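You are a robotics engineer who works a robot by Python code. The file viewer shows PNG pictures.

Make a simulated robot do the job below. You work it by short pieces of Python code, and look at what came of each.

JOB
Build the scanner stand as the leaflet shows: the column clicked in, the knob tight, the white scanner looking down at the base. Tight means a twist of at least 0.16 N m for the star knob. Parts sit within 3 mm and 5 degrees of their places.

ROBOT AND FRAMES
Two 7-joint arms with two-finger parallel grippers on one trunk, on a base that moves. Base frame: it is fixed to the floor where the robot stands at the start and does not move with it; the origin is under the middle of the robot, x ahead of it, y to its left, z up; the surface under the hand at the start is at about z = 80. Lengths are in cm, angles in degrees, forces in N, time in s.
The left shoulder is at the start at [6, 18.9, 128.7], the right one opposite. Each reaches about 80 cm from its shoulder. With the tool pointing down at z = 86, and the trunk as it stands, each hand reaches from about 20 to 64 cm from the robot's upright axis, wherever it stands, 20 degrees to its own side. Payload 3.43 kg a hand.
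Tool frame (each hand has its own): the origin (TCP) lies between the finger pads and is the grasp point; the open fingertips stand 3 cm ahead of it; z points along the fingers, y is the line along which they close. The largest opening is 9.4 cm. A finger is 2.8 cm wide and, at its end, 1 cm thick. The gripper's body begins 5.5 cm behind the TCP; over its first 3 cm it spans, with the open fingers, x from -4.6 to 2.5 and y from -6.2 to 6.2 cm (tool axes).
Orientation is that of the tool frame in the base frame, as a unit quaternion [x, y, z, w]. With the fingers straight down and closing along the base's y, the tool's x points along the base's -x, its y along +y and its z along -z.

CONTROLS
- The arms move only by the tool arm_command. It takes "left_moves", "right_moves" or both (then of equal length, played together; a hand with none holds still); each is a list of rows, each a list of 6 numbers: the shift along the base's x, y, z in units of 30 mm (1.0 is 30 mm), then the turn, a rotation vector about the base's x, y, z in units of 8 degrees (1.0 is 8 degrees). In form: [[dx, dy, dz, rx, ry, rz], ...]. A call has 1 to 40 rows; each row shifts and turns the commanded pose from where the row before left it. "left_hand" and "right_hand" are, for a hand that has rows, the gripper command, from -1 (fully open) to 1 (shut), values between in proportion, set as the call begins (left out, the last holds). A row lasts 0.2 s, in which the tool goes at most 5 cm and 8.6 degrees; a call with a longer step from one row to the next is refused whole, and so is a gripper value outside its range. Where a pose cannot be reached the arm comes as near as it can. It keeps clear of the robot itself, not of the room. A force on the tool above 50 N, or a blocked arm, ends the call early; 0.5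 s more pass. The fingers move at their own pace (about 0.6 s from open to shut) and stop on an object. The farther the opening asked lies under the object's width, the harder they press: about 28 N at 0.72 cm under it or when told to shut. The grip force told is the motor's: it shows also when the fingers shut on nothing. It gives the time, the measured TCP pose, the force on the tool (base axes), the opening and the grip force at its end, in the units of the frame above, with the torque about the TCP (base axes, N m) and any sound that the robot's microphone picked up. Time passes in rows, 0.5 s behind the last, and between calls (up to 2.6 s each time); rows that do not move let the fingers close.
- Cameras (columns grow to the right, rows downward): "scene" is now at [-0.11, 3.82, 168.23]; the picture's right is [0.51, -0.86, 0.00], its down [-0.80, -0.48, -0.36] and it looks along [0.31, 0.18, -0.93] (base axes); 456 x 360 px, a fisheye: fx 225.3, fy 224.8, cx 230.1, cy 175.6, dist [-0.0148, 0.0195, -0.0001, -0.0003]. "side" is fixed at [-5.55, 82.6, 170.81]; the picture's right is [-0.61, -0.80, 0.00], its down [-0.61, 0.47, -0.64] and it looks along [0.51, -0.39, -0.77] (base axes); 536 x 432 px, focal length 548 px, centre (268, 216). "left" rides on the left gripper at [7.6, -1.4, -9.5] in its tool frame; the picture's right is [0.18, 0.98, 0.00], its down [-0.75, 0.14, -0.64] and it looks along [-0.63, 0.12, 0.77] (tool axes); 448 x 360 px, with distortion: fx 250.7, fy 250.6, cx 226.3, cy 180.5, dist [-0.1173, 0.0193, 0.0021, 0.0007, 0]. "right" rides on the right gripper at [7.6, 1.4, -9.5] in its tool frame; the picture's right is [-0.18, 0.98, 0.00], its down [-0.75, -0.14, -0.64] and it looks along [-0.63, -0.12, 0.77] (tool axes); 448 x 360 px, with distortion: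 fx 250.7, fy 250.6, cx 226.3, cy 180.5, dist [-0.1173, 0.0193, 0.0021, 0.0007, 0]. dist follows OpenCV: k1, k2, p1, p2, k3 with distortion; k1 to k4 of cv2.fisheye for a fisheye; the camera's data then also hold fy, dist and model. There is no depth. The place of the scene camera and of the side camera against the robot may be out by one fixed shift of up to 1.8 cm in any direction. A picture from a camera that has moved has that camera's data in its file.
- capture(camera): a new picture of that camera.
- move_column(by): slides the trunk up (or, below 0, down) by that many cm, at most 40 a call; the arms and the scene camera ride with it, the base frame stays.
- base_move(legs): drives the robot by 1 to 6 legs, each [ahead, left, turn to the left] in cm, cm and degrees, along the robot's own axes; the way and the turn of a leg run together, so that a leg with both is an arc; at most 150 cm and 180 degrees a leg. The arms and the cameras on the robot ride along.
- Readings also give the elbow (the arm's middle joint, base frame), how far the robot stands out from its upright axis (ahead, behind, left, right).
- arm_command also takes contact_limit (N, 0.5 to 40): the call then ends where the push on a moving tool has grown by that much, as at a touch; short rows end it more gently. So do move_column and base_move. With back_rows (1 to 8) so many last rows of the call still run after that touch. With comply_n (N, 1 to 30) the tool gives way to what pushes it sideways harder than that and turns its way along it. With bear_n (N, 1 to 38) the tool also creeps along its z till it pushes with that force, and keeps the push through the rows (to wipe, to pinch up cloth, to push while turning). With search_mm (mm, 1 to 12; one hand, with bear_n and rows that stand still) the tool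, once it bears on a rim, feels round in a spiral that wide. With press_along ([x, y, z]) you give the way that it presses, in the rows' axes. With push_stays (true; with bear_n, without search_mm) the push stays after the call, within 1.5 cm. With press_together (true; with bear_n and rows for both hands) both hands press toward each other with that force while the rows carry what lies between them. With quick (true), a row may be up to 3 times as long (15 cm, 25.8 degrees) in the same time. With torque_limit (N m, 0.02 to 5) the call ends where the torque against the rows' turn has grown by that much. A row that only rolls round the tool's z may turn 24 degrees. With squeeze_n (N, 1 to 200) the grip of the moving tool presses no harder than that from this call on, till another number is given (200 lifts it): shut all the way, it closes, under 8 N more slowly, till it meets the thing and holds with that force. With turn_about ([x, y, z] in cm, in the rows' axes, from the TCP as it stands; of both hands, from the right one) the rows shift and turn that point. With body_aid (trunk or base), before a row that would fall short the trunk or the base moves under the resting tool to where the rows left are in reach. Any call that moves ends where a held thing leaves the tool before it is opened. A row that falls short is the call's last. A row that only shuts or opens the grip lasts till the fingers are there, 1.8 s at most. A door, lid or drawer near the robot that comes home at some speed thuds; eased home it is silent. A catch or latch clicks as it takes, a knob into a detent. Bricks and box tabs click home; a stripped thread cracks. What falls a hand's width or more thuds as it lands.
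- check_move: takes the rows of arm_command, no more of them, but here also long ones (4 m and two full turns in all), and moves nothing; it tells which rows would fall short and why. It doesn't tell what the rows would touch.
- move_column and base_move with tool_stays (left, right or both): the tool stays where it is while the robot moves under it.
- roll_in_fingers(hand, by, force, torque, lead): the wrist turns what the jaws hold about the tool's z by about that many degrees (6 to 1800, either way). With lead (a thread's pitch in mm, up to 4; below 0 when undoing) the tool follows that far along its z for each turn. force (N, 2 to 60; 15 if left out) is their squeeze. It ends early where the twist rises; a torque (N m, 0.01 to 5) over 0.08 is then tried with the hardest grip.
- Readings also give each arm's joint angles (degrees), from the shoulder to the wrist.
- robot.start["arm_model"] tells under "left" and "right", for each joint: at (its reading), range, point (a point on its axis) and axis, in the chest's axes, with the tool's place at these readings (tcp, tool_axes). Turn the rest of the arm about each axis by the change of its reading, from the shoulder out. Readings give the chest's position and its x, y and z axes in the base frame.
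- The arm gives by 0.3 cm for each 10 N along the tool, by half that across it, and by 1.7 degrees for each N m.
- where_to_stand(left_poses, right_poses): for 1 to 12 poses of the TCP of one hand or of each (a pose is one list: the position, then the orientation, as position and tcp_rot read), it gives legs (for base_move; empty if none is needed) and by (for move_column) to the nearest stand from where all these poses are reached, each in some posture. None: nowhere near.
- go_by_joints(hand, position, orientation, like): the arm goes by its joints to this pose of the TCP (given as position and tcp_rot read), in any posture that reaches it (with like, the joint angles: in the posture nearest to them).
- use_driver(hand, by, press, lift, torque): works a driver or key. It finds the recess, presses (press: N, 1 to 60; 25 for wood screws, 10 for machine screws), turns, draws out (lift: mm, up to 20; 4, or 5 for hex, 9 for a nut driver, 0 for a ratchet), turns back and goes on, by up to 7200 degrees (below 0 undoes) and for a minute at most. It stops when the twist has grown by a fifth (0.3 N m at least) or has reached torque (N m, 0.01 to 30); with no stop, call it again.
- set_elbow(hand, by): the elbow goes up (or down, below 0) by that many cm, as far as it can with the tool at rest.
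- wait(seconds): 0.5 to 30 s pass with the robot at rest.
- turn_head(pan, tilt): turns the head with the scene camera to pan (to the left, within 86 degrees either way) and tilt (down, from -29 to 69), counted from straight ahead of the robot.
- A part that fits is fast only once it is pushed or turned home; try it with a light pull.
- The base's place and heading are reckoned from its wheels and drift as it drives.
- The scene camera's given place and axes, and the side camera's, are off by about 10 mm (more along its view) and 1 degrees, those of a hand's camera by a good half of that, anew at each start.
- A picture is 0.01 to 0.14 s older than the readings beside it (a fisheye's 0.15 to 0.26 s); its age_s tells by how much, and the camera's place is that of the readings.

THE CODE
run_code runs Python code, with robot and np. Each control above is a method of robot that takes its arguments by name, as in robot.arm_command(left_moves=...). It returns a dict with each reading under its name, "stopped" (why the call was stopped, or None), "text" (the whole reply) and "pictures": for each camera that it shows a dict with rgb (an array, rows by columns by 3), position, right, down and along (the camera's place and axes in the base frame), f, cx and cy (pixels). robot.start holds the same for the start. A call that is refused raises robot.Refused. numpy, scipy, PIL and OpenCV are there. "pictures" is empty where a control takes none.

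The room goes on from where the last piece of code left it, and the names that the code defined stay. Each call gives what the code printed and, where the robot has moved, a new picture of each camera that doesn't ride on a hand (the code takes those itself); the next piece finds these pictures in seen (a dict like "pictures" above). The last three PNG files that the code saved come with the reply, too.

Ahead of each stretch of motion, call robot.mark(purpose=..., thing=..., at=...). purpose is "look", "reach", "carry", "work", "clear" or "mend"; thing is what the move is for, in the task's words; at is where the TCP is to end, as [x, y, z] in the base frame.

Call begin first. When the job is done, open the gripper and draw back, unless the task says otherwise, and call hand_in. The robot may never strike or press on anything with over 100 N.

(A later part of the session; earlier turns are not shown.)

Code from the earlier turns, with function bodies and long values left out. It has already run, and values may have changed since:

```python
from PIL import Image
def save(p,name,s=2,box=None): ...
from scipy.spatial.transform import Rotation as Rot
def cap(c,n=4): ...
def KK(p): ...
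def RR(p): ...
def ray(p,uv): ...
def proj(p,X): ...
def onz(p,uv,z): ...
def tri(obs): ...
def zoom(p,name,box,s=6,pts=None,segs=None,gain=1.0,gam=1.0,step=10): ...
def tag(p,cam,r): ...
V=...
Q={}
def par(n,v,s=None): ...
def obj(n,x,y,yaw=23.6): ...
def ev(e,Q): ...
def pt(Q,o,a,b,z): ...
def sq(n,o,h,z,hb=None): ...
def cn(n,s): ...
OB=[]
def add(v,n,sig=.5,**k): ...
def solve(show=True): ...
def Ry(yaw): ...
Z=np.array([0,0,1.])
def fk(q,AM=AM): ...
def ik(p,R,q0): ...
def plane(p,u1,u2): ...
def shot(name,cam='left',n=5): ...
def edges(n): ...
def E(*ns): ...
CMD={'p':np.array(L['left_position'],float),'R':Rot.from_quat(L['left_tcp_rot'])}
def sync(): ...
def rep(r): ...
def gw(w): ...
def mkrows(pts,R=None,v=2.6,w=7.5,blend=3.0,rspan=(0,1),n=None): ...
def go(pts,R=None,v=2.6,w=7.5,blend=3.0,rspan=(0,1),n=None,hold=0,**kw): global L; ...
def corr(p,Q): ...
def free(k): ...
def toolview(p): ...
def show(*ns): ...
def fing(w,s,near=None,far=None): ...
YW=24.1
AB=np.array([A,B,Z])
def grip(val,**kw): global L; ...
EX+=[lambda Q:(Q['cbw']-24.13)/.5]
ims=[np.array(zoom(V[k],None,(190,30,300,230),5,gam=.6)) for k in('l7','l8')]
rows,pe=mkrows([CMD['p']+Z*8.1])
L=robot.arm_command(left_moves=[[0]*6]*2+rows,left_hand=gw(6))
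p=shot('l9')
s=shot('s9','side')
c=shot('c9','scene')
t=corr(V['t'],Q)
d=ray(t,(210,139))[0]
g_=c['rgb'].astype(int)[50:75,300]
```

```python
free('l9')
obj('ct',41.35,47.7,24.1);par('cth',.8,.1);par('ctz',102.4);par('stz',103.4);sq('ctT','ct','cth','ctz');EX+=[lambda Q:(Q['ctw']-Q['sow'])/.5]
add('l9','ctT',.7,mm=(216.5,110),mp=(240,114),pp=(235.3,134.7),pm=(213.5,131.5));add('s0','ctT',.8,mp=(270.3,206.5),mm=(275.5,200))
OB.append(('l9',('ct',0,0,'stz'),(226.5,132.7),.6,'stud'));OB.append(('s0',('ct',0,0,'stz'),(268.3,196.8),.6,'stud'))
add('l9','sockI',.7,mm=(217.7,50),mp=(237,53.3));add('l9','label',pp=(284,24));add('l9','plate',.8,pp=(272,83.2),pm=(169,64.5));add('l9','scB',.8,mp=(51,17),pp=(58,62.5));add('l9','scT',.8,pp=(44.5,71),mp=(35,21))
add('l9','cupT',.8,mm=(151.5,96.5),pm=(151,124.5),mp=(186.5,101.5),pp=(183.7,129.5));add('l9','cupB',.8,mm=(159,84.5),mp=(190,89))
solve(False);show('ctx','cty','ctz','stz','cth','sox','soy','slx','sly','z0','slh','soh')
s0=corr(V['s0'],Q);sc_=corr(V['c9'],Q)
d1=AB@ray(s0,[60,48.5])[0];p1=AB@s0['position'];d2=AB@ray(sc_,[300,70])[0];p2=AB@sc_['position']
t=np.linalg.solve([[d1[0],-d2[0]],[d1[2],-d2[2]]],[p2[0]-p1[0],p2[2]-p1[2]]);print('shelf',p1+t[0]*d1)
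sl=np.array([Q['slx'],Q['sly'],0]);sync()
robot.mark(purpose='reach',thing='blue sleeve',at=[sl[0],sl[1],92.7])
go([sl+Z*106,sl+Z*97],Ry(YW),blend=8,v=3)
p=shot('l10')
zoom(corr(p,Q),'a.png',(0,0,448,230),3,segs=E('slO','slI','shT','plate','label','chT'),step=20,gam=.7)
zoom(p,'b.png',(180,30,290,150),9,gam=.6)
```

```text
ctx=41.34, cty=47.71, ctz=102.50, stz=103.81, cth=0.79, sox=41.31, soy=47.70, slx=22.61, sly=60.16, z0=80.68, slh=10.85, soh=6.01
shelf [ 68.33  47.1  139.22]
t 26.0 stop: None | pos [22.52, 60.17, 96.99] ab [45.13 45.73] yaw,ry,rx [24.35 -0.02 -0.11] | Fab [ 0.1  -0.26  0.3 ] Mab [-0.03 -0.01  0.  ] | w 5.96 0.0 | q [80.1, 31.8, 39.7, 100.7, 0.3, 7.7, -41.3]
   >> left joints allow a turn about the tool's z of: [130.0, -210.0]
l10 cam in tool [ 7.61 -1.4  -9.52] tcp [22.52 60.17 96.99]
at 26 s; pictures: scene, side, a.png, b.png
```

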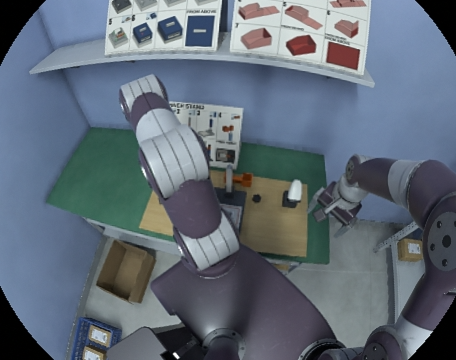

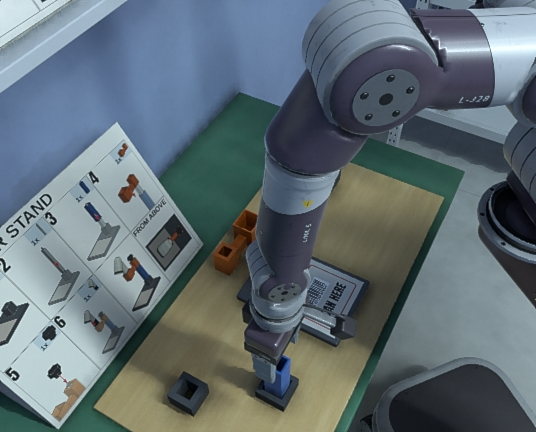

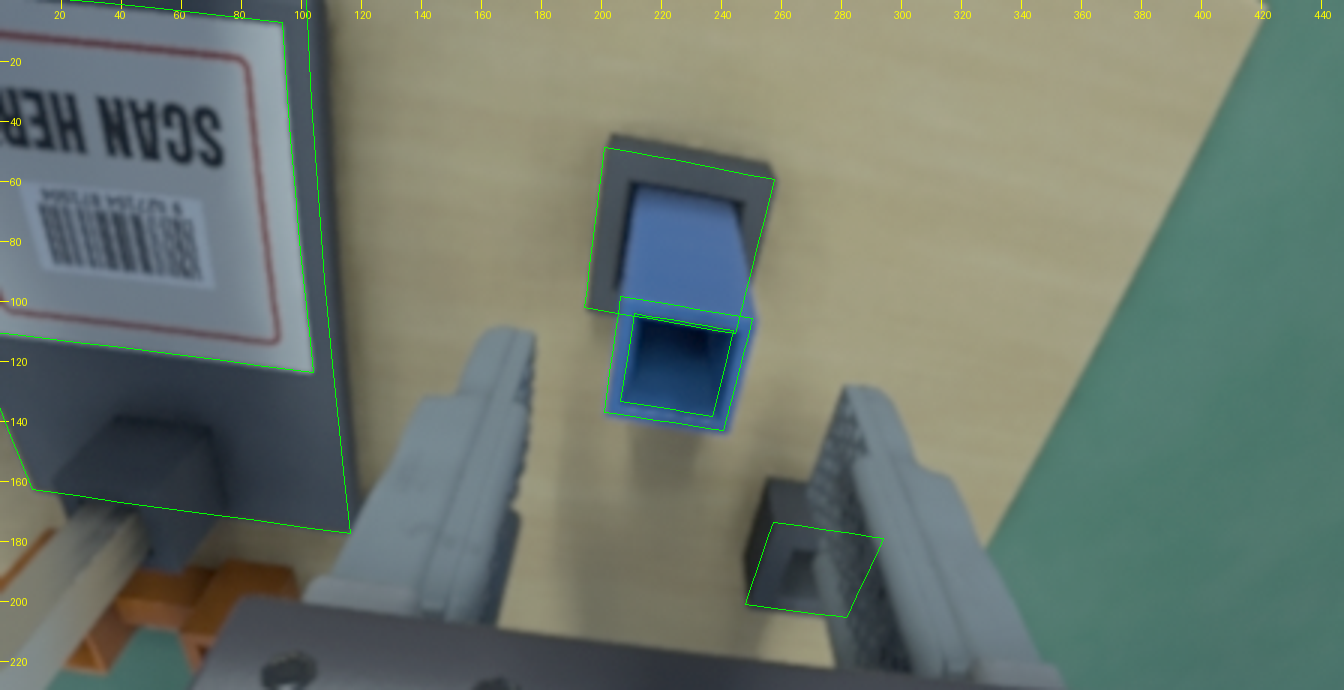

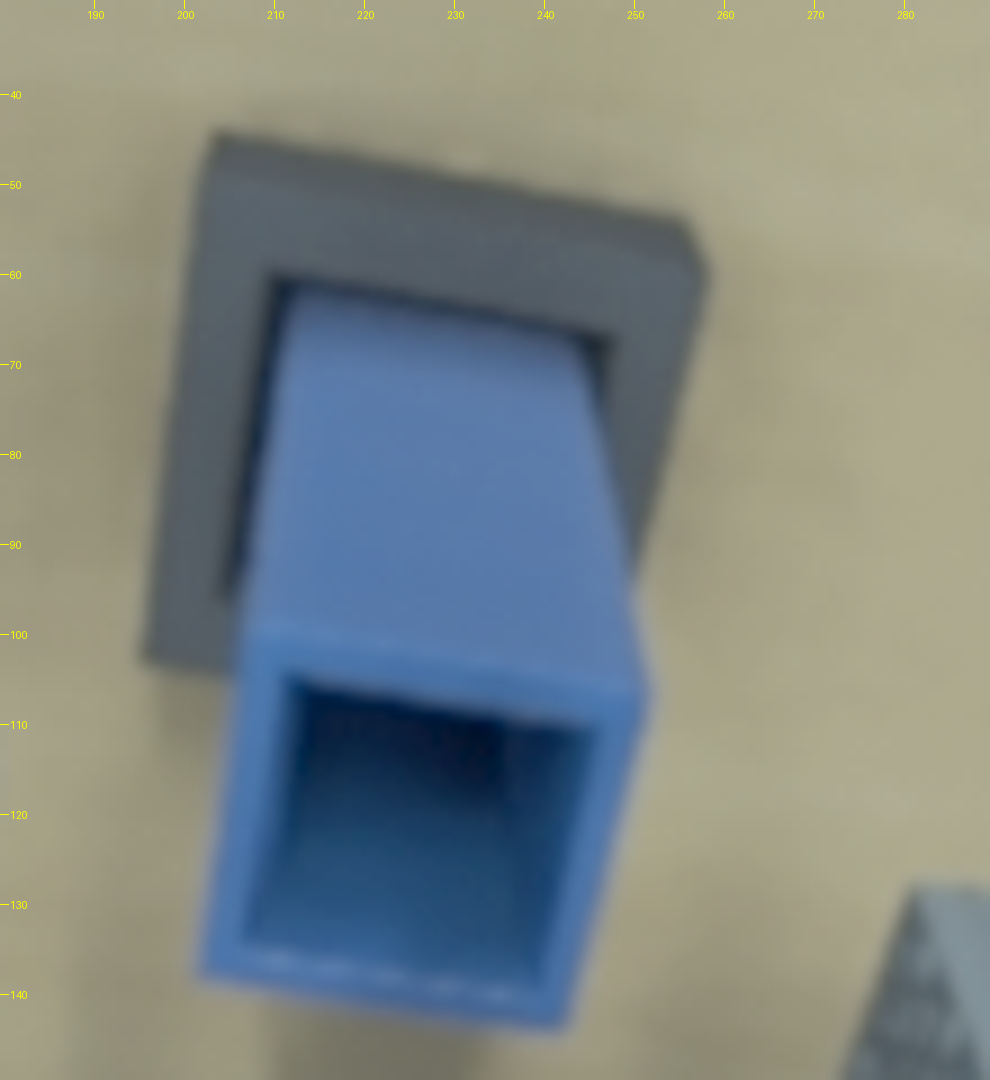

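```python
free('l10')
add('l10','slO',mm=(206.5,98),mp=(252,105.5),pp=(242.5,144.7),pm=(201,138.3));add('l10','slI',mm=(211.3,104.3),mp=(246.3,110.3),pp=(239.3,140),pm=(206.3,135))
add('l10','shB',mm=(203,43.7),mp=(255.7,53.7));add('l10','shT',mp=(258.5,59.5),pm=(195,103.2));add('l10','label',.8,pp=(104.5,124),mp=(94,7))
solve(False);show('ctx','cty','ctz','stz','slx','sly','slw','z0','slh','soh','slo','sli')
sl=np.array([Q['slx'],Q['sly'],0]);zt=Q['z0']+Q['slh'];sync()
go(sl+Z*(zt+1.4),Ry(YW),v=1.5)
grip(1)
p=shot('l11');slTCP=np.array(L['left_position'])
assert 2.6<L['left_grip_width']<3.3
ct=np.array([Q['ctx'],Q['cty'],0]);zc=Q['stz']+10.6+1.4+.9
robot.mark(purpose='carry',thing='blue sleeve',at=[ct[0],ct[1],98.7])
u=(sl-ct)/np.linalg.norm(sl-ct)
go([sl+Z*101,ct+u*7+Z*(zc+.3),ct+Z*zc],Ry(YW),blend=[4,3],v=3)
p=shot('l12');s=shot('s12','side')
ims=[np.array(zoom(V[k],None,(180,20,290,180),6,gam=.6)) for k in('l11','l12')];Image.fromarray(np.hstack(ims)).save('a.png')
zoom(s,'b.png',(240,150,300,230),12,gam=.7)
```

```text
ctx=41.32, cty=47.71, ctz=102.53, stz=103.84, slx=22.58, sly=60.18, slw=24.29, z0=80.73, slh=10.90, soh=6.00, slo=1.49, sli=1.15
t 27.4 stop: None | pos [22.48, 60.23, 93.0] ab [45.11 45.8 ] yaw,ry,rx [24.35  0.   -0.  ] | Fab [ 0.49 -0.87  0.4 ] Mab [-0.    0.02 -0.03] | w 5.96 0.1 | q [80.0, 38.7, 41.3, 95.7, 0.5, 4.2, -41.4]
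   >> left joints allow a turn about the tool's z of: [290.0, -360.0]
t 28.2 stop: None | pos [22.46, 60.28, 93.0] ab [45.12 45.85] yaw,ry,rx [23.9   0.06 -0.25] | Fab [-0.33 -0.73 -0.6 ] Mab [-0.02 -0.01 -0.03] | w 2.91 27.9 | q [80.1, 38.8, 41.2, 95.6, 0.4, 4.5, -41.8]
   >> left_mean force: [-0.25, 0.3, 0.0]
   >> right_mean force: [0.2, 0.36, 0.13]
   >> left joints allow a turn about the tool's z of: [290.0, -360.0]
l11 cam in tool [ 7.69 -1.51 -9.5 ] tcp [22.46 60.28 93.  ]
t 31.4 stop: None | pos [41.57, 47.66, 116.71] ab [57.41 26.53] yaw,ry,rx [23.9   0.2  -0.16] | Fab [ 0.01  0.76 -0.6 ] Mab [-0.04  0.01 -0.02] | w 2.91 27.8 | q [41.7, 12.5, 22.6, 102.9, 0.0, 42.1, -3.0]
   >> left joints allow a turn about the tool's z of: [170.0, -170.0]
l12 cam in tool [ 7.72 -1.37 -9.51] tcp [ 41.57  47.66 116.71]
at 31 s; pictures: scene, side, a.png, b.png
```

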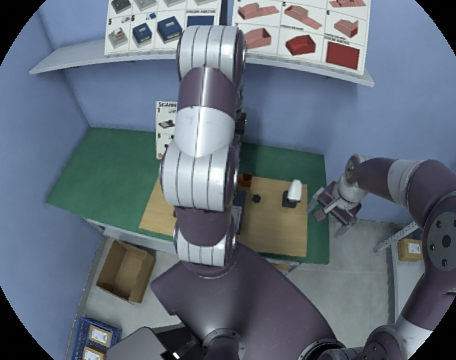

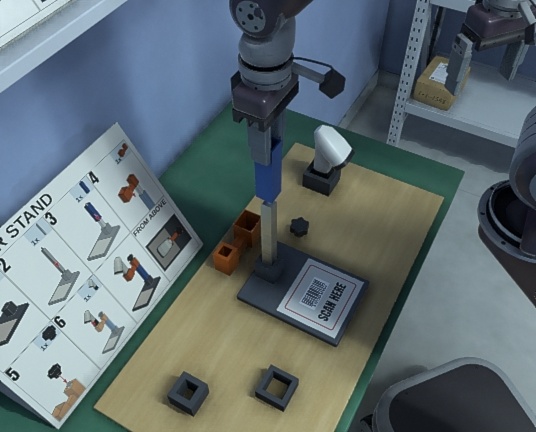

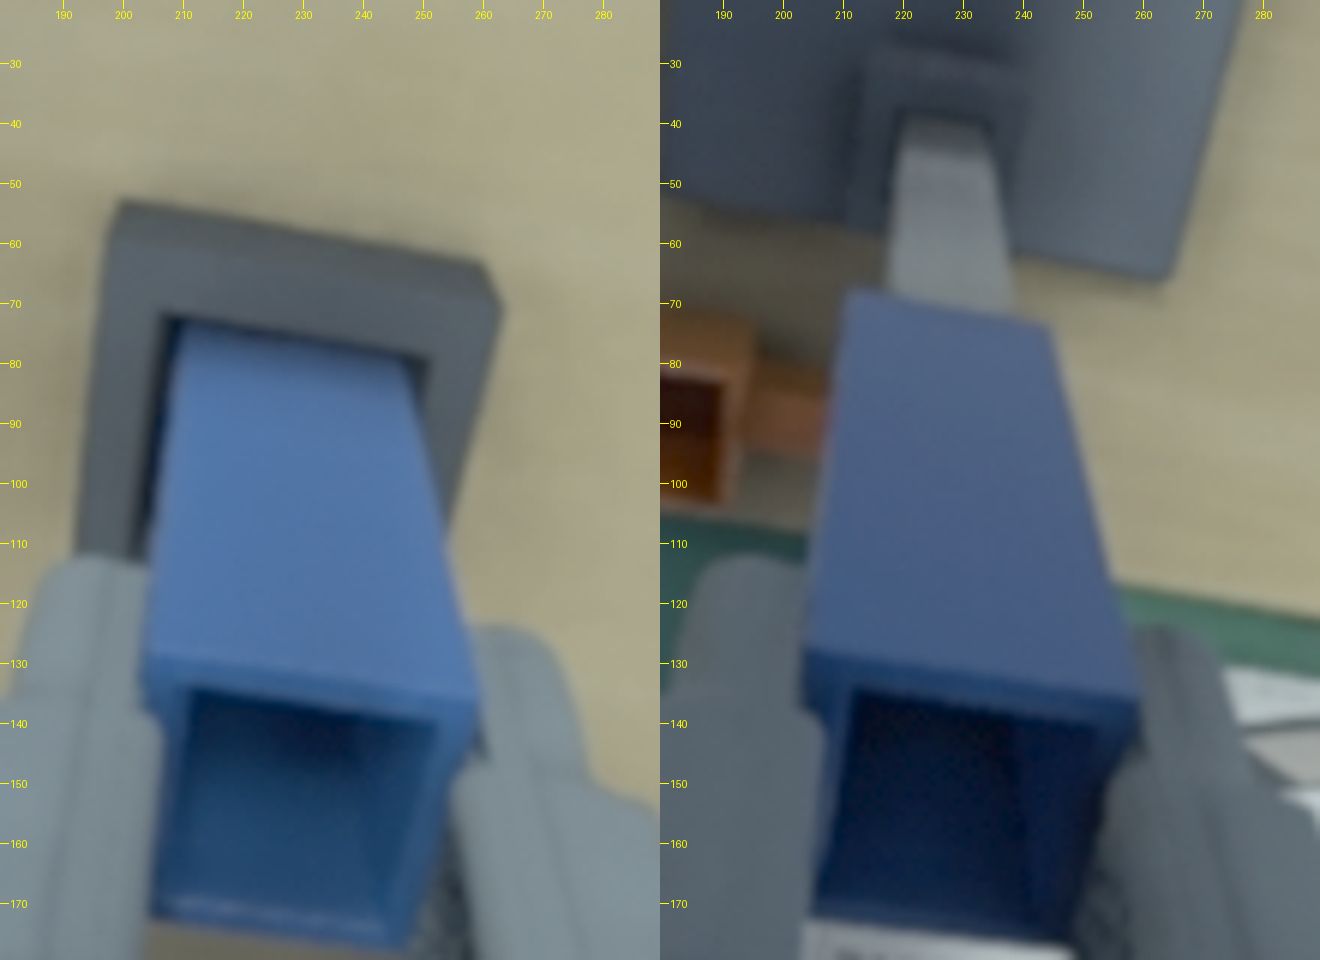

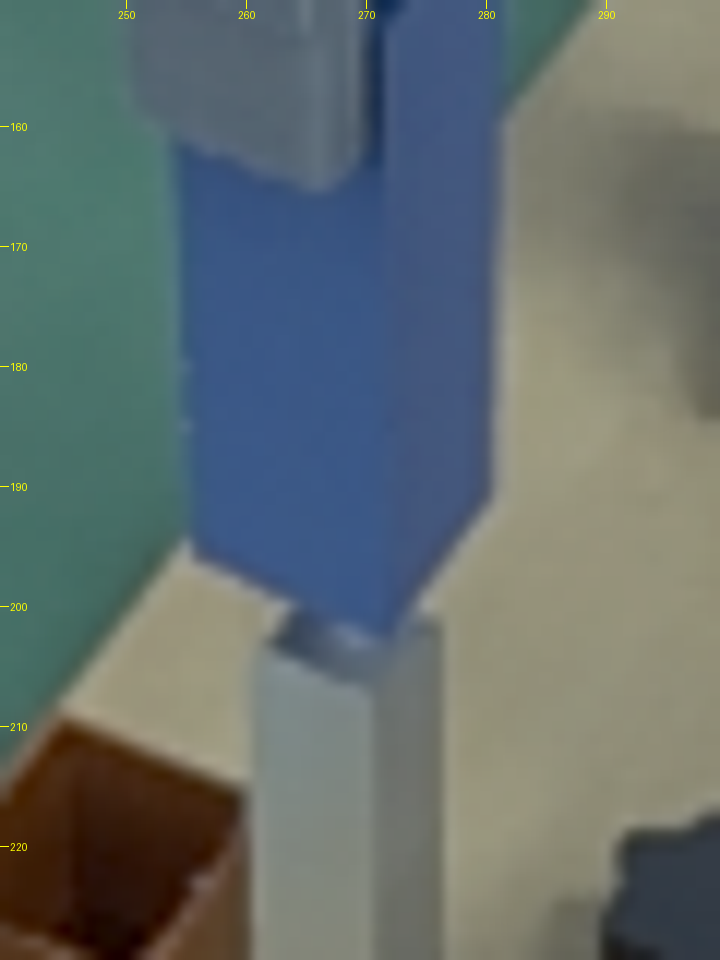

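```python
free('l12')
obj('sb',41.5,47.6,24);par('sbz',104.5);sq('slB','sb','slo','sbz');EX+=[lambda Q:(Q['sbw']-23.9)/.5]
add('l12','slB',mm=(210.5,67.3),mp=(244.7,73.7));add('s0','slB',pp=(255.5,195.5),mp=(271.7,203.3),mm=(280.5,191))
add('l12','sockI',.8,mm=(218.7,37),mp=(234.5,39.7));add('l12','plate',.8,pp=(264.3,66.8));add('s0','ctT',.6,pp=(261.7,202.7))
solve(False);show('ctx','cty','ctz','sbx','sby','sbz','sbw','l12_tx','l12_ty')
dd=pt(Q,'ct',0,0,'ctz')-pt(Q,'sb',0,0,'sbz');print(AB@dd)
```

```text
ctx=41.33, cty=47.70, ctz=102.56, sbx=41.49, sby=47.64, sbz=104.35, sbw=23.76, l12_tx=-0.03, l12_ty=0.01
[-0.12  0.12 -1.79]
at 31 s; pictures: none, as the robot has not moved
```

```python
sync();g=CMD['p']+dd*[1,1,0]
go([g-Z*1.0,np.r_[g[:2],98.6]],v=.55,blend=.4,contact_limit=5)
p=shot('l13');s=shot('s13','side')
zoom(p,'a.png',(150,20,310,230),5,gam=.6)
zoom(s,'b.png',(230,180,310,300),8,gam=.7)
```

```text
t 39.7 stop: stopped in row 35 (left hand): the force on the tool changed by as much as was asked; the commanded pose now lies on the row's line, as far along as the tool got | pos [41.42, 47.77, 99.03] ab [57.32 26.69] yaw,ry,rx [23.9   0.2  -0.16] | Fab [-0.63 -0.92  0.9 ] Mab [-0.02  0.04  0.  ] | w 2.91 27.5 | q [42.0, 33.8, 34.4, 94.9, 0.1, 17.0, -3.4]
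   >> left joints allow a turn about the tool's z of: [170.0, -170.0]
   >> stopped in row 35 (left hand): the force on the tool changed by as much as was asked; the commanded pose now lies on the row's line, as far along as the tool got
l13 cam in tool [ 7.72 -1.49 -9.43] tcp [41.42 47.77 99.03]
at 40 s; pictures: scene, side, a.png, b.png
```

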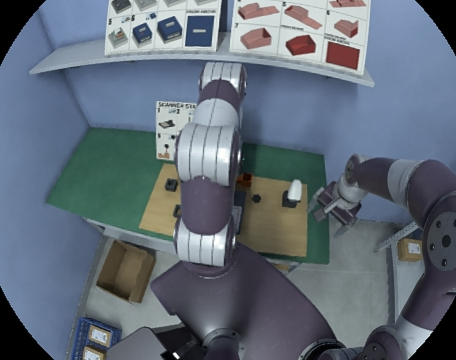

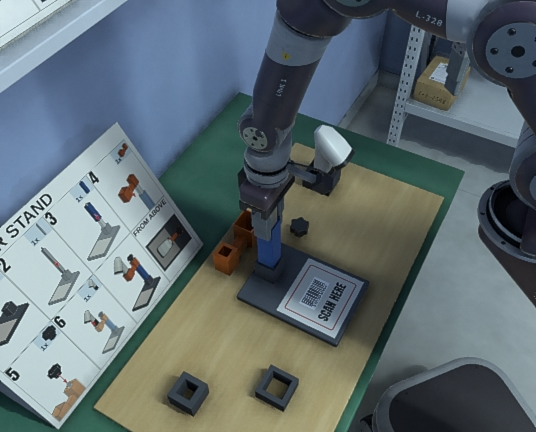

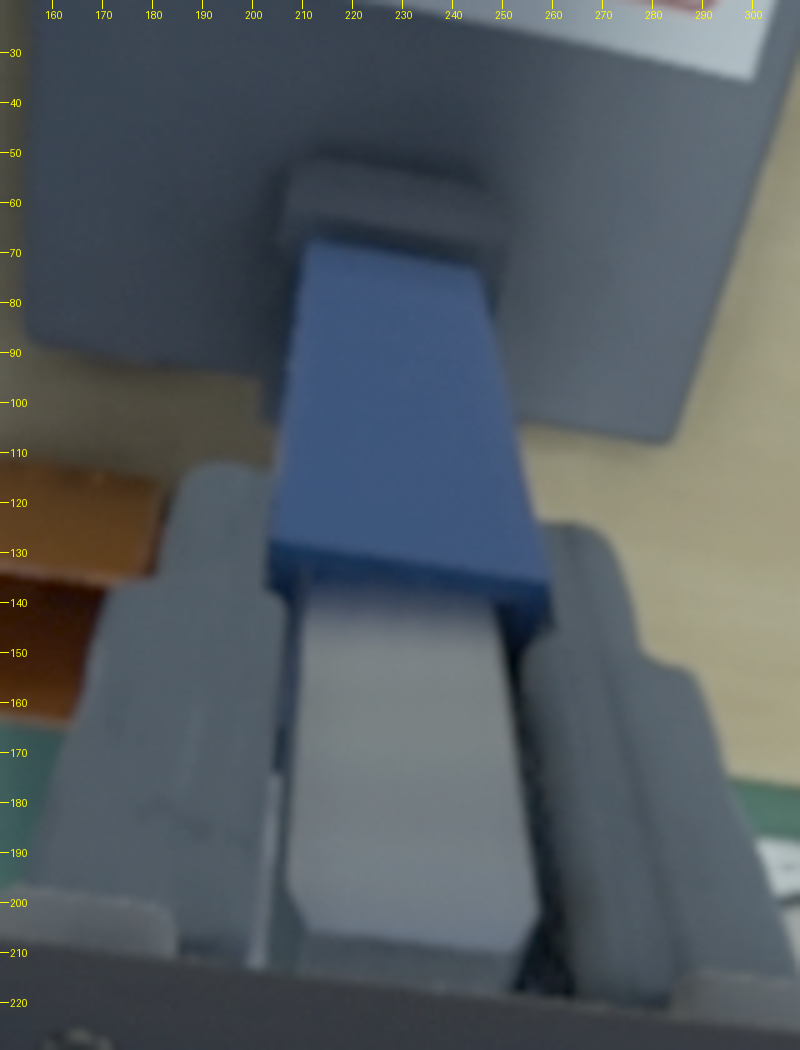

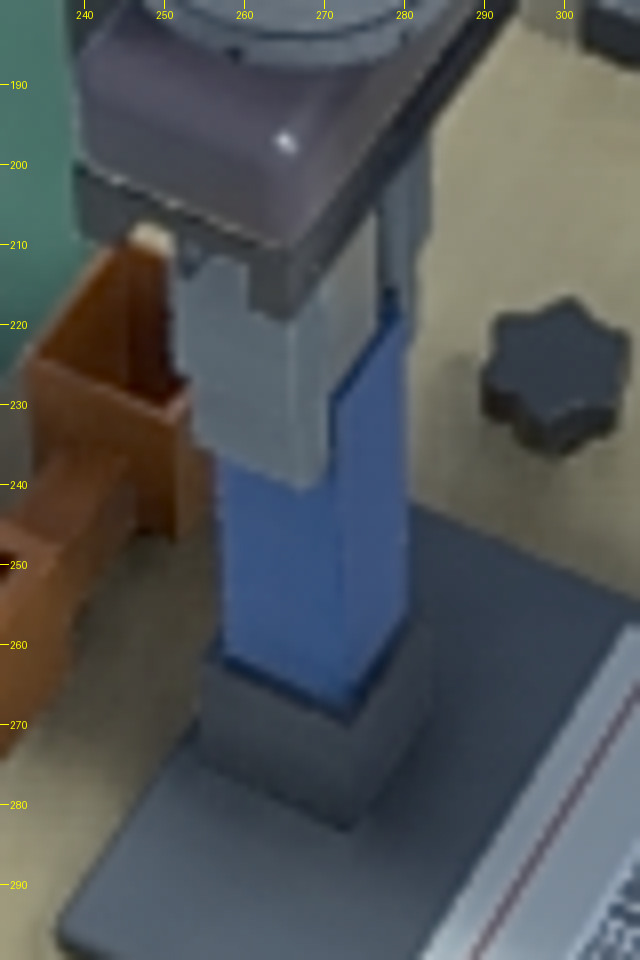

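```python
def boxsegs(p,x0,x1,y,z):
    c=[p['tcp']+p['R']@np.array(v) for v in([x0,-y,z],[x0,y,z],[x1,y,z],[x1,-y,z])];return[(c[i],c[(i+1)%4]) for i in range(4)]
ims=[]
for sk,lk,box in(('s13','l13',(225,90,335,240)),('s12','l12',(215,0,325,150))):
    ims.append(np.array(zoom(corr(V[sk],Q),None,box,6,gam=.7,segs=boxsegs(V[lk],-2.5,2.5,4.5,-5.5)+boxsegs(V[lk],-2.5,2.5,5,-11))))
Image.fromarray(np.hstack(ims)).save('a.png')
zoom(corr(V['s1'],Q),'b.png',(80,220,240,420),5,gam=.7,segs=boxsegs(V['l1'],-2.5,2.5,4.5,-5.5)+boxsegs(V['l1'],-2.5,2.5,5,-11))
print(AB@pt(Q,'ar',0,0,'z0+arh'),AB@pt(Q,'ct',0,0,'ctz'))
s0=corr(V['s0'],Q);print(onz(s0,[[203,244],[58,428.5]],80)@AB.T)
```

```text
[65.69 28.59 85.66] [ 57.21  26.67 102.56]
[[72.93 25.99 80.  ]
 [72.94 68.05 80.  ]]
at 40 s; pictures: a.png, b.png
```

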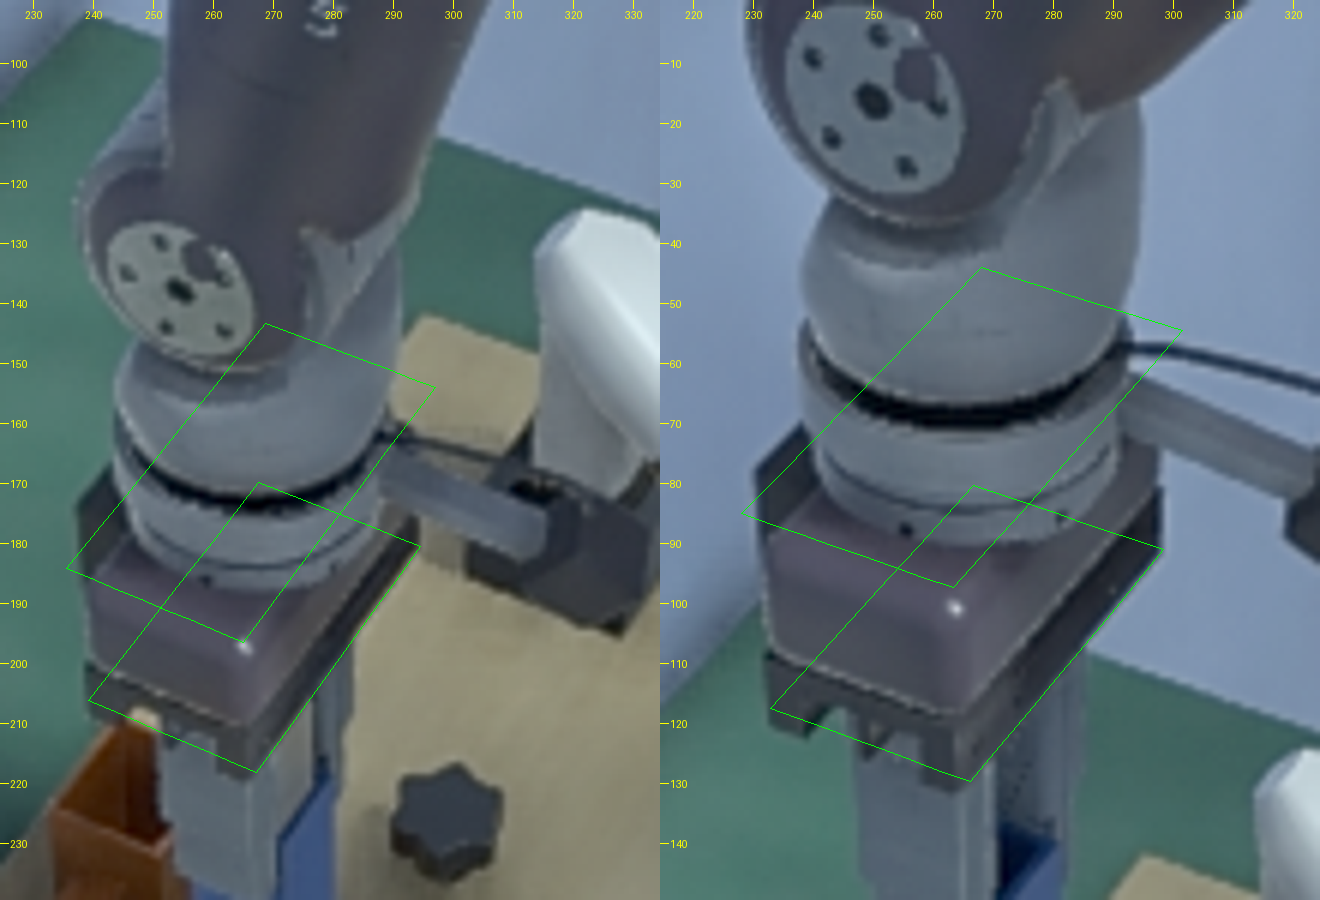

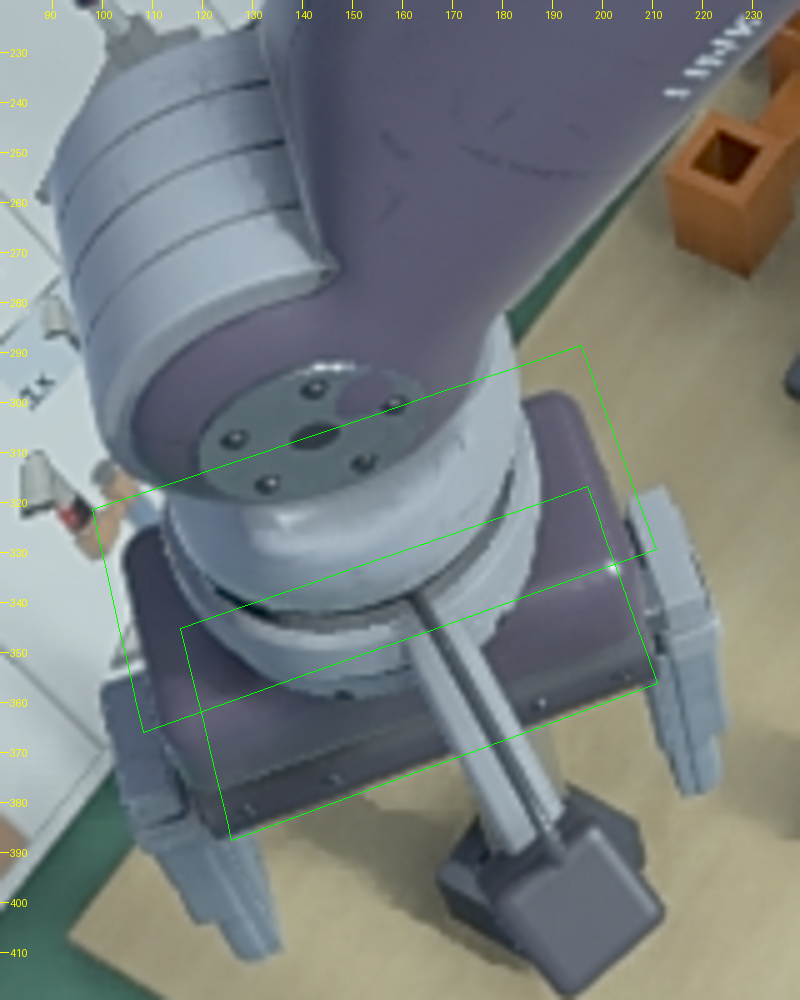

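```python
ar=np.array([Q['arx'],Q['ary'],0]);sync()
robot.mark(purpose='clear',thing='blue sleeve',at=[41.4,47.8,108.5])
grip(gw(6))
robot.mark(purpose='reach',thing='orange arm',at=[ar[0],ar[1],86.4])
g=CMD['p']*[1,1,0]
go([g+Z*109.5,ar+Z*109.5,ar+Z*91.5],Ry(YW+90),blend=[3,4],rspan=(.14,.70),v=2.4,w=8.2)
p=shot('l14');s=shot('s14','side')
zoom(corr(p,Q),'a.png',(0,0,448,230),3,segs=E('hubO','hubI','cupT','plate','label'),step=20,gam=.7)
zoom(p,'b.png',(170,0,300,160),7,gam=.7)
```

```text
t 40.2 stop: None | pos [41.39, 47.97, 99.07] ab [57.37 26.89] yaw,ry,rx [23.9   0.18 -0.27] | Fab [-0.03 -0.31 -0.6 ] Mab [-0.02 -0.04  0.  ] | w 6.01 0.2 | q [42.1, 33.9, 34.3, 94.8, 0.1, 17.2, -3.5]
   >> left_mean force: [0.25, -0.71, 0.44]
   >> right_mean force: [-0.01, 0.11, 0.59]
   >> left joints allow a turn about the tool's z of: [170.0, -170.0]
t 45.1 stop: None | pos [48.12, 53.04, 91.48] ab [65.58 28.77] yaw,ry,rx [114.24   0.38  -0.16] | Fab [ 0.07 -0.58 -0.7 ] Mab [0.   0.01 0.03] | w 6.01 0.0 | q [43.9, 58.3, 26.3, 69.5, -0.1, 26.1, 85.2]
   >> left joints allow a turn about the tool's z of: [250.0, -80.0]
l14 cam in tool [ 7.61 -1.43 -9.44] tcp [48.12 53.04 91.48]
at 45 s; pictures: scene, side, a.png, b.png
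```

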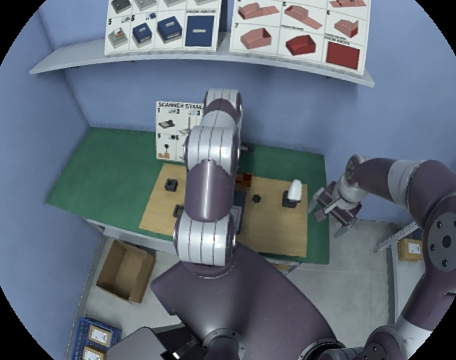

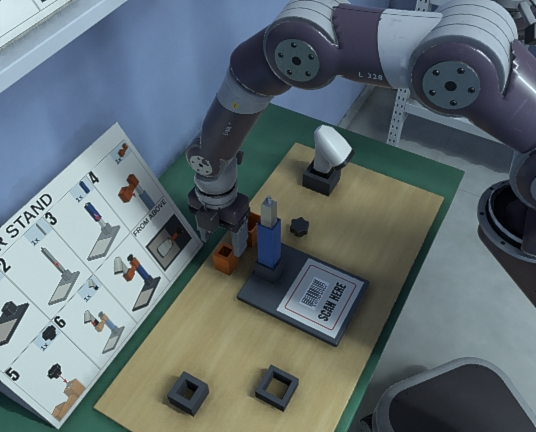

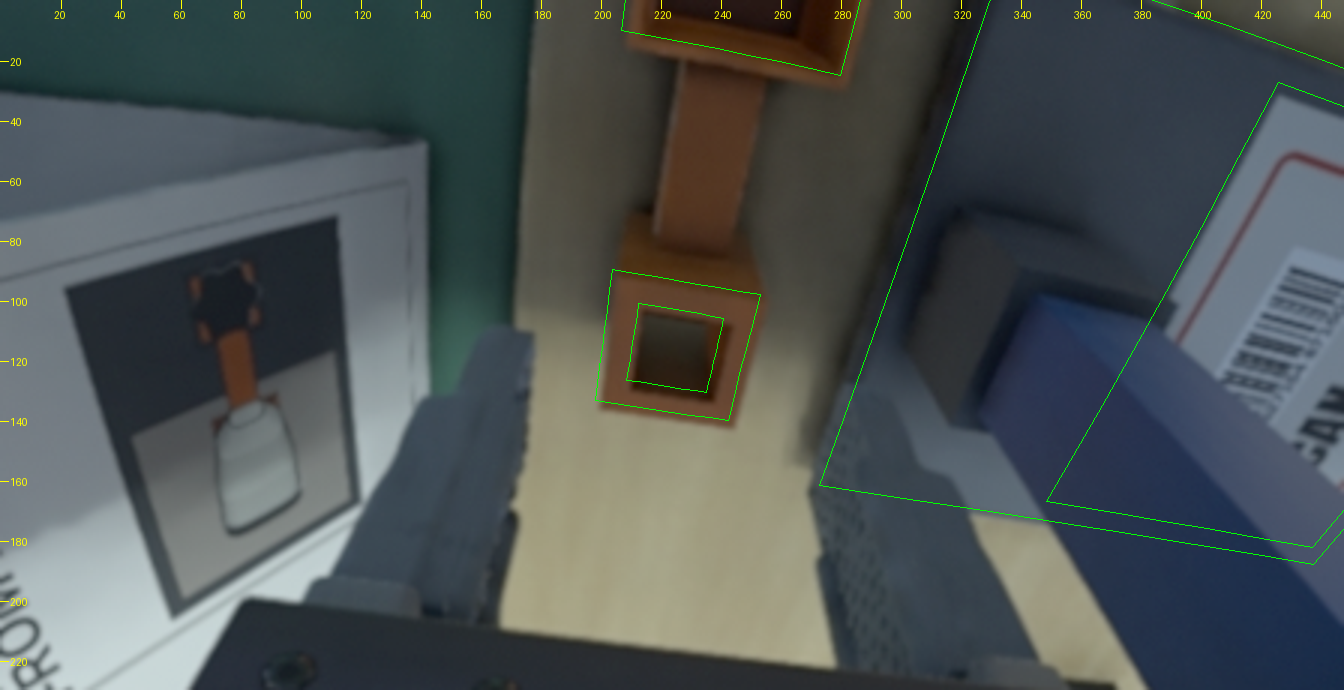

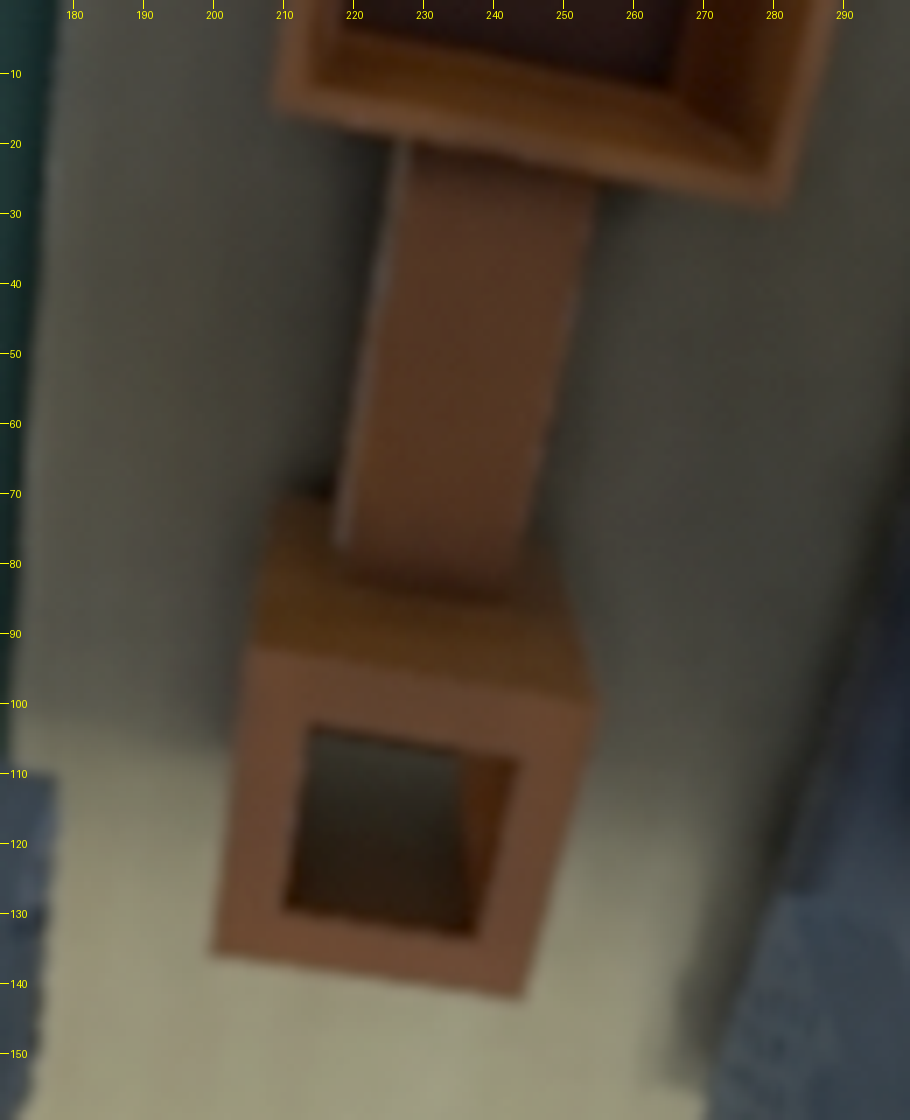

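```python
free('l14')
add('l14','hubO',pm=(204.3,91.5),mm=(255,100),mp=(244.3,142.7),pp=(199,136));add('l14','hubI',pm=(213.3,102.7),mm=(243.7,108),mp=(237.7,134),pp=(209.7,129.7));add('l14','cupT',pp=(208,14.7),mp=(282,30));add('l14','hubB',1,pm=(209,69.5));add('l14','label',.8,pm=(425.5,30.5));add('l14','red',1,pm=(429,49.5))
solve();p=V['l14']
def intool(k,X):
    q=corr(V[k],Q);t=corr(V['t'],Q);return t['position']+RR(t).T@(RR(q)@(np.array(X)-q['position']))
print(intool('l14',pt(Q,'ar',0,0,'z0+arh')),intool('l14',pt(Q,'ar',0,0,'z0')))
zoom(p,'a.png',(195,85,260,150),12,gam=.6,gain=1.4)
zoom(corr(V['s14'],Q),'b.png',(250,185,290,235),16,gam=.8)
```

```text
cost 101.95818597471165 681
left_tx=0.10±0.06, left_rx=-0.47±0.08, left_ty=-0.06±0.03, left_ry=0.03±0.12, left_tz=-0.74±0.08, left_rz=0.26±0.11, right_tx=0.24±0.24, right_rx=-0.55±0.27, right_ty=0.10±0.26, right_ry=-0.13±0.25, right_tz=-0.26±0.25, right_rz=-0.31±0.21, side_tx=0.11±0.19, side_rx=0.46±0.12, side_ty=-0.56±0.19, side_ry=-0.03±0.12, side_tz=-1.46±0.23, side_rz=0.63±0.11, scene_tx=-0.30±0.74, scene_rx=-0.80±0.45, scene_ty=-0.36±0.76, scene_ry=0.37±0.47, scene_tz=-0.93±0.69, scene_rz=0.65±0.32, z0=80.84±0.11, bdx=36.61±0.08, bdy=45.66±0.08, bdw=24.19±0.12, sox=41.22±0.06, soy=47.72±0.06, sow=24.12±0.15, cox=30.20±0.07, coy=72.40±0.05, cow=24.18±0.39, chx=30.20±0.06, chy=72.36±0.05, chw=24.21±0.25, slx=22.54±0.06, sly=60.16±0.05, slw=24.32±0.28, shx=22.53±0.06, shy=60.14±0.06, shw=24.15±0.26, arx=48.19±0.06, ary=52.90±0.06, arw=24.19±0.20, knx=46.03±0.10, kny=36.61±0.10, knw=23.60±0.10, scx=54.13±0.11, scy=23.87±0.12, scw=24.04±0.62, bda=17.95±0.06, bdb=35.96±0.09, bf=2.82±0.05, bn=17.29±0.09, bb=7.29±0.04, bh=1.52±0.06, lf=4.94±0.04, ln=16.59±0.06, lb=6.54±0.03, rf=6.03±0.05, rn=15.54±0.06, rb=5.35±0.03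, soo=1.95±0.03, soi=1.10±0.02, soh=5.98±0.09, cow_=0.91±0.02, coh=19.56±0.12, cho=2.32±0.01, chh=3.25±0.07, slo=1.49±0.01, sli=1.15±0.01, slh=10.86±0.08, sho=2.61±0.02, shh=2.32±0.09, aro=1.67±0.01, ari=1.02±0.01, arh=4.93±0.07, cud=8.45±0.04, cua=2.11±0.02, cub=2.31±0.02, cuh=4.97±0.07, knh=2.63±0.13, sca=3.13±0.03, scb=3.02±0.07, sch=3.74±0.11, odx=-0.05±0.18, ody=0.32±0.12, odw=0.10±0.14, l0_tx=0.01±0.07, l0_rx=-0.01±0.10, l0_ty=0.01±0.07, l0_ry=-0.02±0.10, l0_tz=0.02±0.06, l0_rz=-0.02±0.11, l1_tx=0.00±0.06, l1_rx=0.11±0.09, l1_ty=0.02±0.06, l1_ry=0.01±0.09, l1_tz=0.01±0.06, l1_rz=-0.01±0.08, l2_tx=-0.05±0.05, l2_rx=-0.05±0.09, l2_ty=-0.01±0.05, l2_ry=-0.01±0.09, l2_tz=0.03±0.06, l2_rz=0.06±0.10, tx=0.00±0.00, ty=0.00±0.00, tw=-0.00±0.00, ftz=3.05±0.06, ftx=1.35±0.02, fwb=0.03±0.03, scx_=2.53±0.04, scz_=-6.33±0.07, scy1=2.09±0.03, scy2=3.82±0.05, gbx=2.49±0.04, gbz=-5.51±0.05, gby=4.56±0.07, l5_tx=-0.01±0.05, l5_rx=0.05±0.09, l5_ty=0.02±0.05, l5_ry=0.03±0.09, l5_tz=0.02±0.06, l5_rz=0.03±0.09, l3_tx=0.04±0.06, l3_rx=-0.03±0.10, l3_ty=-0.03±0.05, l3_ry=-0.05±0.11, l3_tz=0.01±0.07, l3_rz=-0.03±0.12, cbx=41.39±0.07, cby=47.35±0.06, cbw=24.14±0.48, cbh=1.02±0.03, cbz=88.31±0.15, l9_tx=-0.01±0.05, l9_rx=0.04±0.09, l9_ty=0.02±0.06, l9_ry=-0.01±0.09, l9_tz=0.00±0.06, l9_rz=0.05±0.10, ctx=41.26±0.07, cty=47.70±0.06, ctw=24.20±0.49, cth=0.79±0.02, ctz=102.62±0.14, stz=103.92±0.15, l10_tx=0.03±0.05, l10_rx=-0.04±0.10, l10_ty=-0.00±0.05, l10_ry=-0.01±0.10, l10_tz=-0.06±0.06, l10_rz=-0.05±0.11, l12_tx=-0.04±0.06, l12_rx=0.03±0.10, l12_ty=0.02±0.06, l12_ry=0.07±0.10, l12_tz=-0.02±0.07, l12_rz=0.02±0.12, sbx=41.43±0.08, sby=47.63±0.06, sbw=23.77±0.45, sbz=104.40±0.15, l14_tx=0.05±0.07, l14_rx=-0.04±0.11, l14_ty=-0.04±0.06, l14_ry=-0.03±0.11, l14_tz=-0.02±0.06, l14_rz=-0.01±0.11
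l0 shTpp [ 1.76 -0.19]
l2 hubOmm [-3.33  0.82]
[ 0.04 -0.01  5.64] [ 0.03 -0.05 10.56]
at 45 s; pictures: a.png, b.png
```

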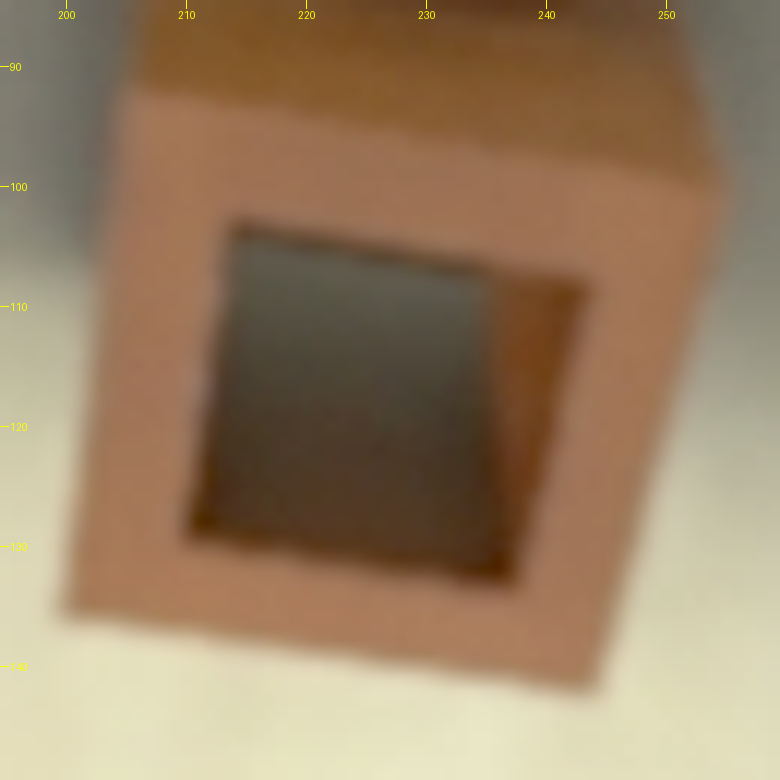

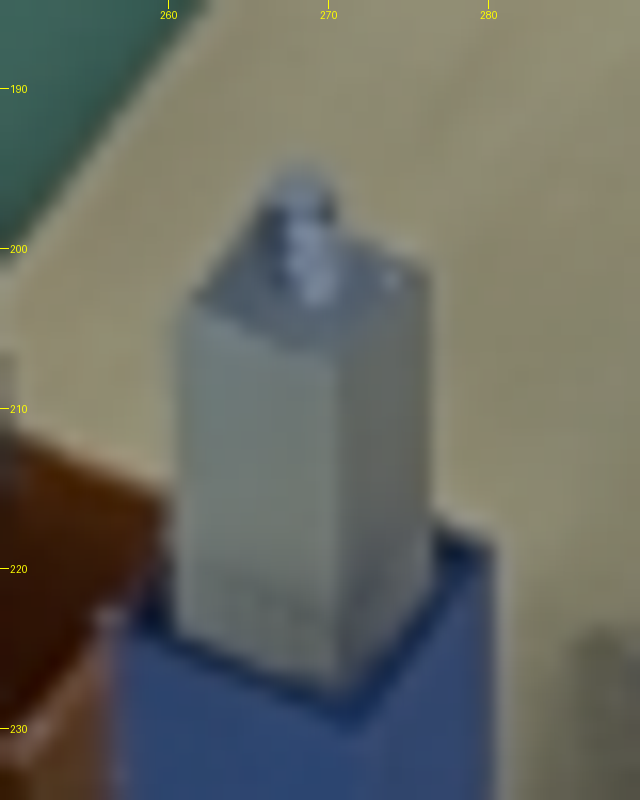

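```python
sync();g=CMD['p']+V['l14']['R']@np.array([.04,0,4.85])
go(g,v=1.5)
grip(1)
p=shot('l15');arTCP=np.array(L['left_position']);arR=Rot.from_quat(L['left_tcp_rot'])
zoom(corr(p,Q),'a.png',(150,0,320,200),5,gam=.7)
ct=np.array([Q['ctx'],Q['cty'],0]);sync()
def ss(x,a,b): t=np.clip((x-a)/(b-a),0,1);return t*t*(3-2*t)
N=24;s=np.linspace(0,1,N+1);d=AB@(arTCP-ct);r0_=np.hypot(*d[:2]);f0=np.arctan2(d[1],d[0]);hb=arTCP[2]-Q['z0'];zc=Q['stz']+hb+.8
rr=r0_*(1-ss(s,.55,1));ff=f0-np.radians(60)*ss(s,.08,.8);zz=arTCP[2]+(zc-arTCP[2])*ss(s,0,.74);yy=-(90+Q['arw']-Q['sow'])*ss(s,.06,.95)
PP=ct+np.c_[rr*np.cos(ff),rr*np.sin(ff),zz]@AB
boxes={'hub':(-1.7,1.7,1.7,.8,5.8),'bar':(1.7,6.2,1,2.5,5.8),'cup':(6.1,10.8,2.2,.8,5.8),'fing':(-1.4,1.4,3.3,-5.5,3),'body':(-4.6,2.5,4.6,-18,-5.5),'cam':(2.5,10,3.5,-13,-7.5)}
col=np.array([ct+np.array([a*h,b*h,z])@AB for z in np.arange(82,104.1,.25) for h in[2 if z<86.9 else 1.55 if z<97.8 else 1 if z<102.7 else .4] for a in(-1,0,1) for b in(-1,0,1)])
for n,(x0,x1,y,z0,z1) in boxes.items():
    m=[]
    for P_,y_ in zip(PP,yy):
        c=(Rot.from_euler('z',y_,degrees=True)*arR).inv().apply(col-P_);m.append(np.linalg.norm(c-np.clip(c,[x0,-y,z0],[x1,y,z1]),axis=1).min())
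    print(n,np.round(m,1))
rows=np.c_[np.diff(PP,axis=0)/3,np.zeros((N,2)),np.diff(yy)/8];print(np.abs(rows).max(0),zc)
print(robot.check_move(left_moves=rows.tolist())['text'])
```

```text
t 46.7 stop: stopped in row 5 (left hand): the force on the tool passed its limit at 51 N (the readings are from after the stop); the commanded pose is now the measured one | pos [48.74, 53.27, 88.21] ab [66.24 28.72] yaw,ry,rx [113.96   2.08  -1.93] | Fab [ 0.35  0.28 -0.8 ] Mab [-0.01  0.03 -0.02] | w 6.01 0.0 | q [44.1, 66.2, 23.8, 62.8, 1.3, 29.6, 83.5]
   >> left joints allow a turn about the tool's z of: [250.0, -80.0]
   >> stops so far: 1, the hardest at 51 N
   >> stopped in row 5 (left hand): the force on the tool passed its limit at 51 N (the readings are from after the stop); the commanded pose is now the measured one
t 47.7 stop: None | pos [48.59, 53.2, 88.6] ab [66.08 28.72] yaw,ry,rx [113.85   1.41  -1.54] | Fab [ 0.07  0.41 -0.2 ] Mab [-0.04 -0.02  0.02] | w 0.0 20.6 | q [44.0, 65.5, 24.3, 63.5, 1.2, 28.6, 83.7]
   >> left_mean force: [-0.15, -0.01, 0.17]
   >> right_mean force: [0.13, 0.14, -0.37]
   >> left joints allow a turn about the tool's z of: [250.0, -80.0]
   >> stops so far: 1, the hardest at 51 N
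l15 cam in tool [ 7.65 -1.42 -9.54] tcp [48.59 53.2  88.6 ]
hub [5.  5.  5.  5.  5.  5.  5.4 5.3 5.2 5.1 4.9 5.  5.5 5.4 5.4 5.4 5.1 4.4 3.6 2.9 2.8 2.7 2.7 2.7 2.7]
bar [5.7 5.7 5.7 5.6 5.6 5.5 5.8 5.7 5.6 5.5 5.4 5.5 6.  5.9 5.9 5.8 5.5 4.8 4.  3.2 2.8 2.7 2.8 3.  3. ]
cup [5.  5.  5.  4.9 4.8 4.8 5.3 5.2 5.2 5.1 5.1 5.3 5.7 5.6 5.6 5.7 5.2 4.8 4.4 4.4 4.9 5.4 5.9 6.3 6.4]
fing [3.5 3.5 3.5 3.6 4.  4.  4.  4.  4.  3.8 4.3 4.2 4.3 5.  5.6 5.9 6.  6.  5.8 5.6 5.6 5.5 5.5 5.5 5.5]
body [ 3.   3.   3.   2.9  2.9  3.1  3.4  3.3  3.7  4.6  5.9  7.4  9.1 10.6 11.9 12.9 13.7 14.1 14.1 14.1 14.1 14.  14.  14.  14. ]
cam [ 4.1  4.1  4.1  4.1  4.3  4.5  4.4  4.8  5.6  6.7  8.1  9.7 11.3 12.8 14.1 15.1 15.8 16.1 16.1 16.1 16.1 16.1 16.1 16.1 16.1]
[0.4  0.27 0.67 0.   0.   0.79] 112.47781030624023
every row is in reach
at 48 s; hardest force stop 51 N; pictures: scene, side, a.png
```

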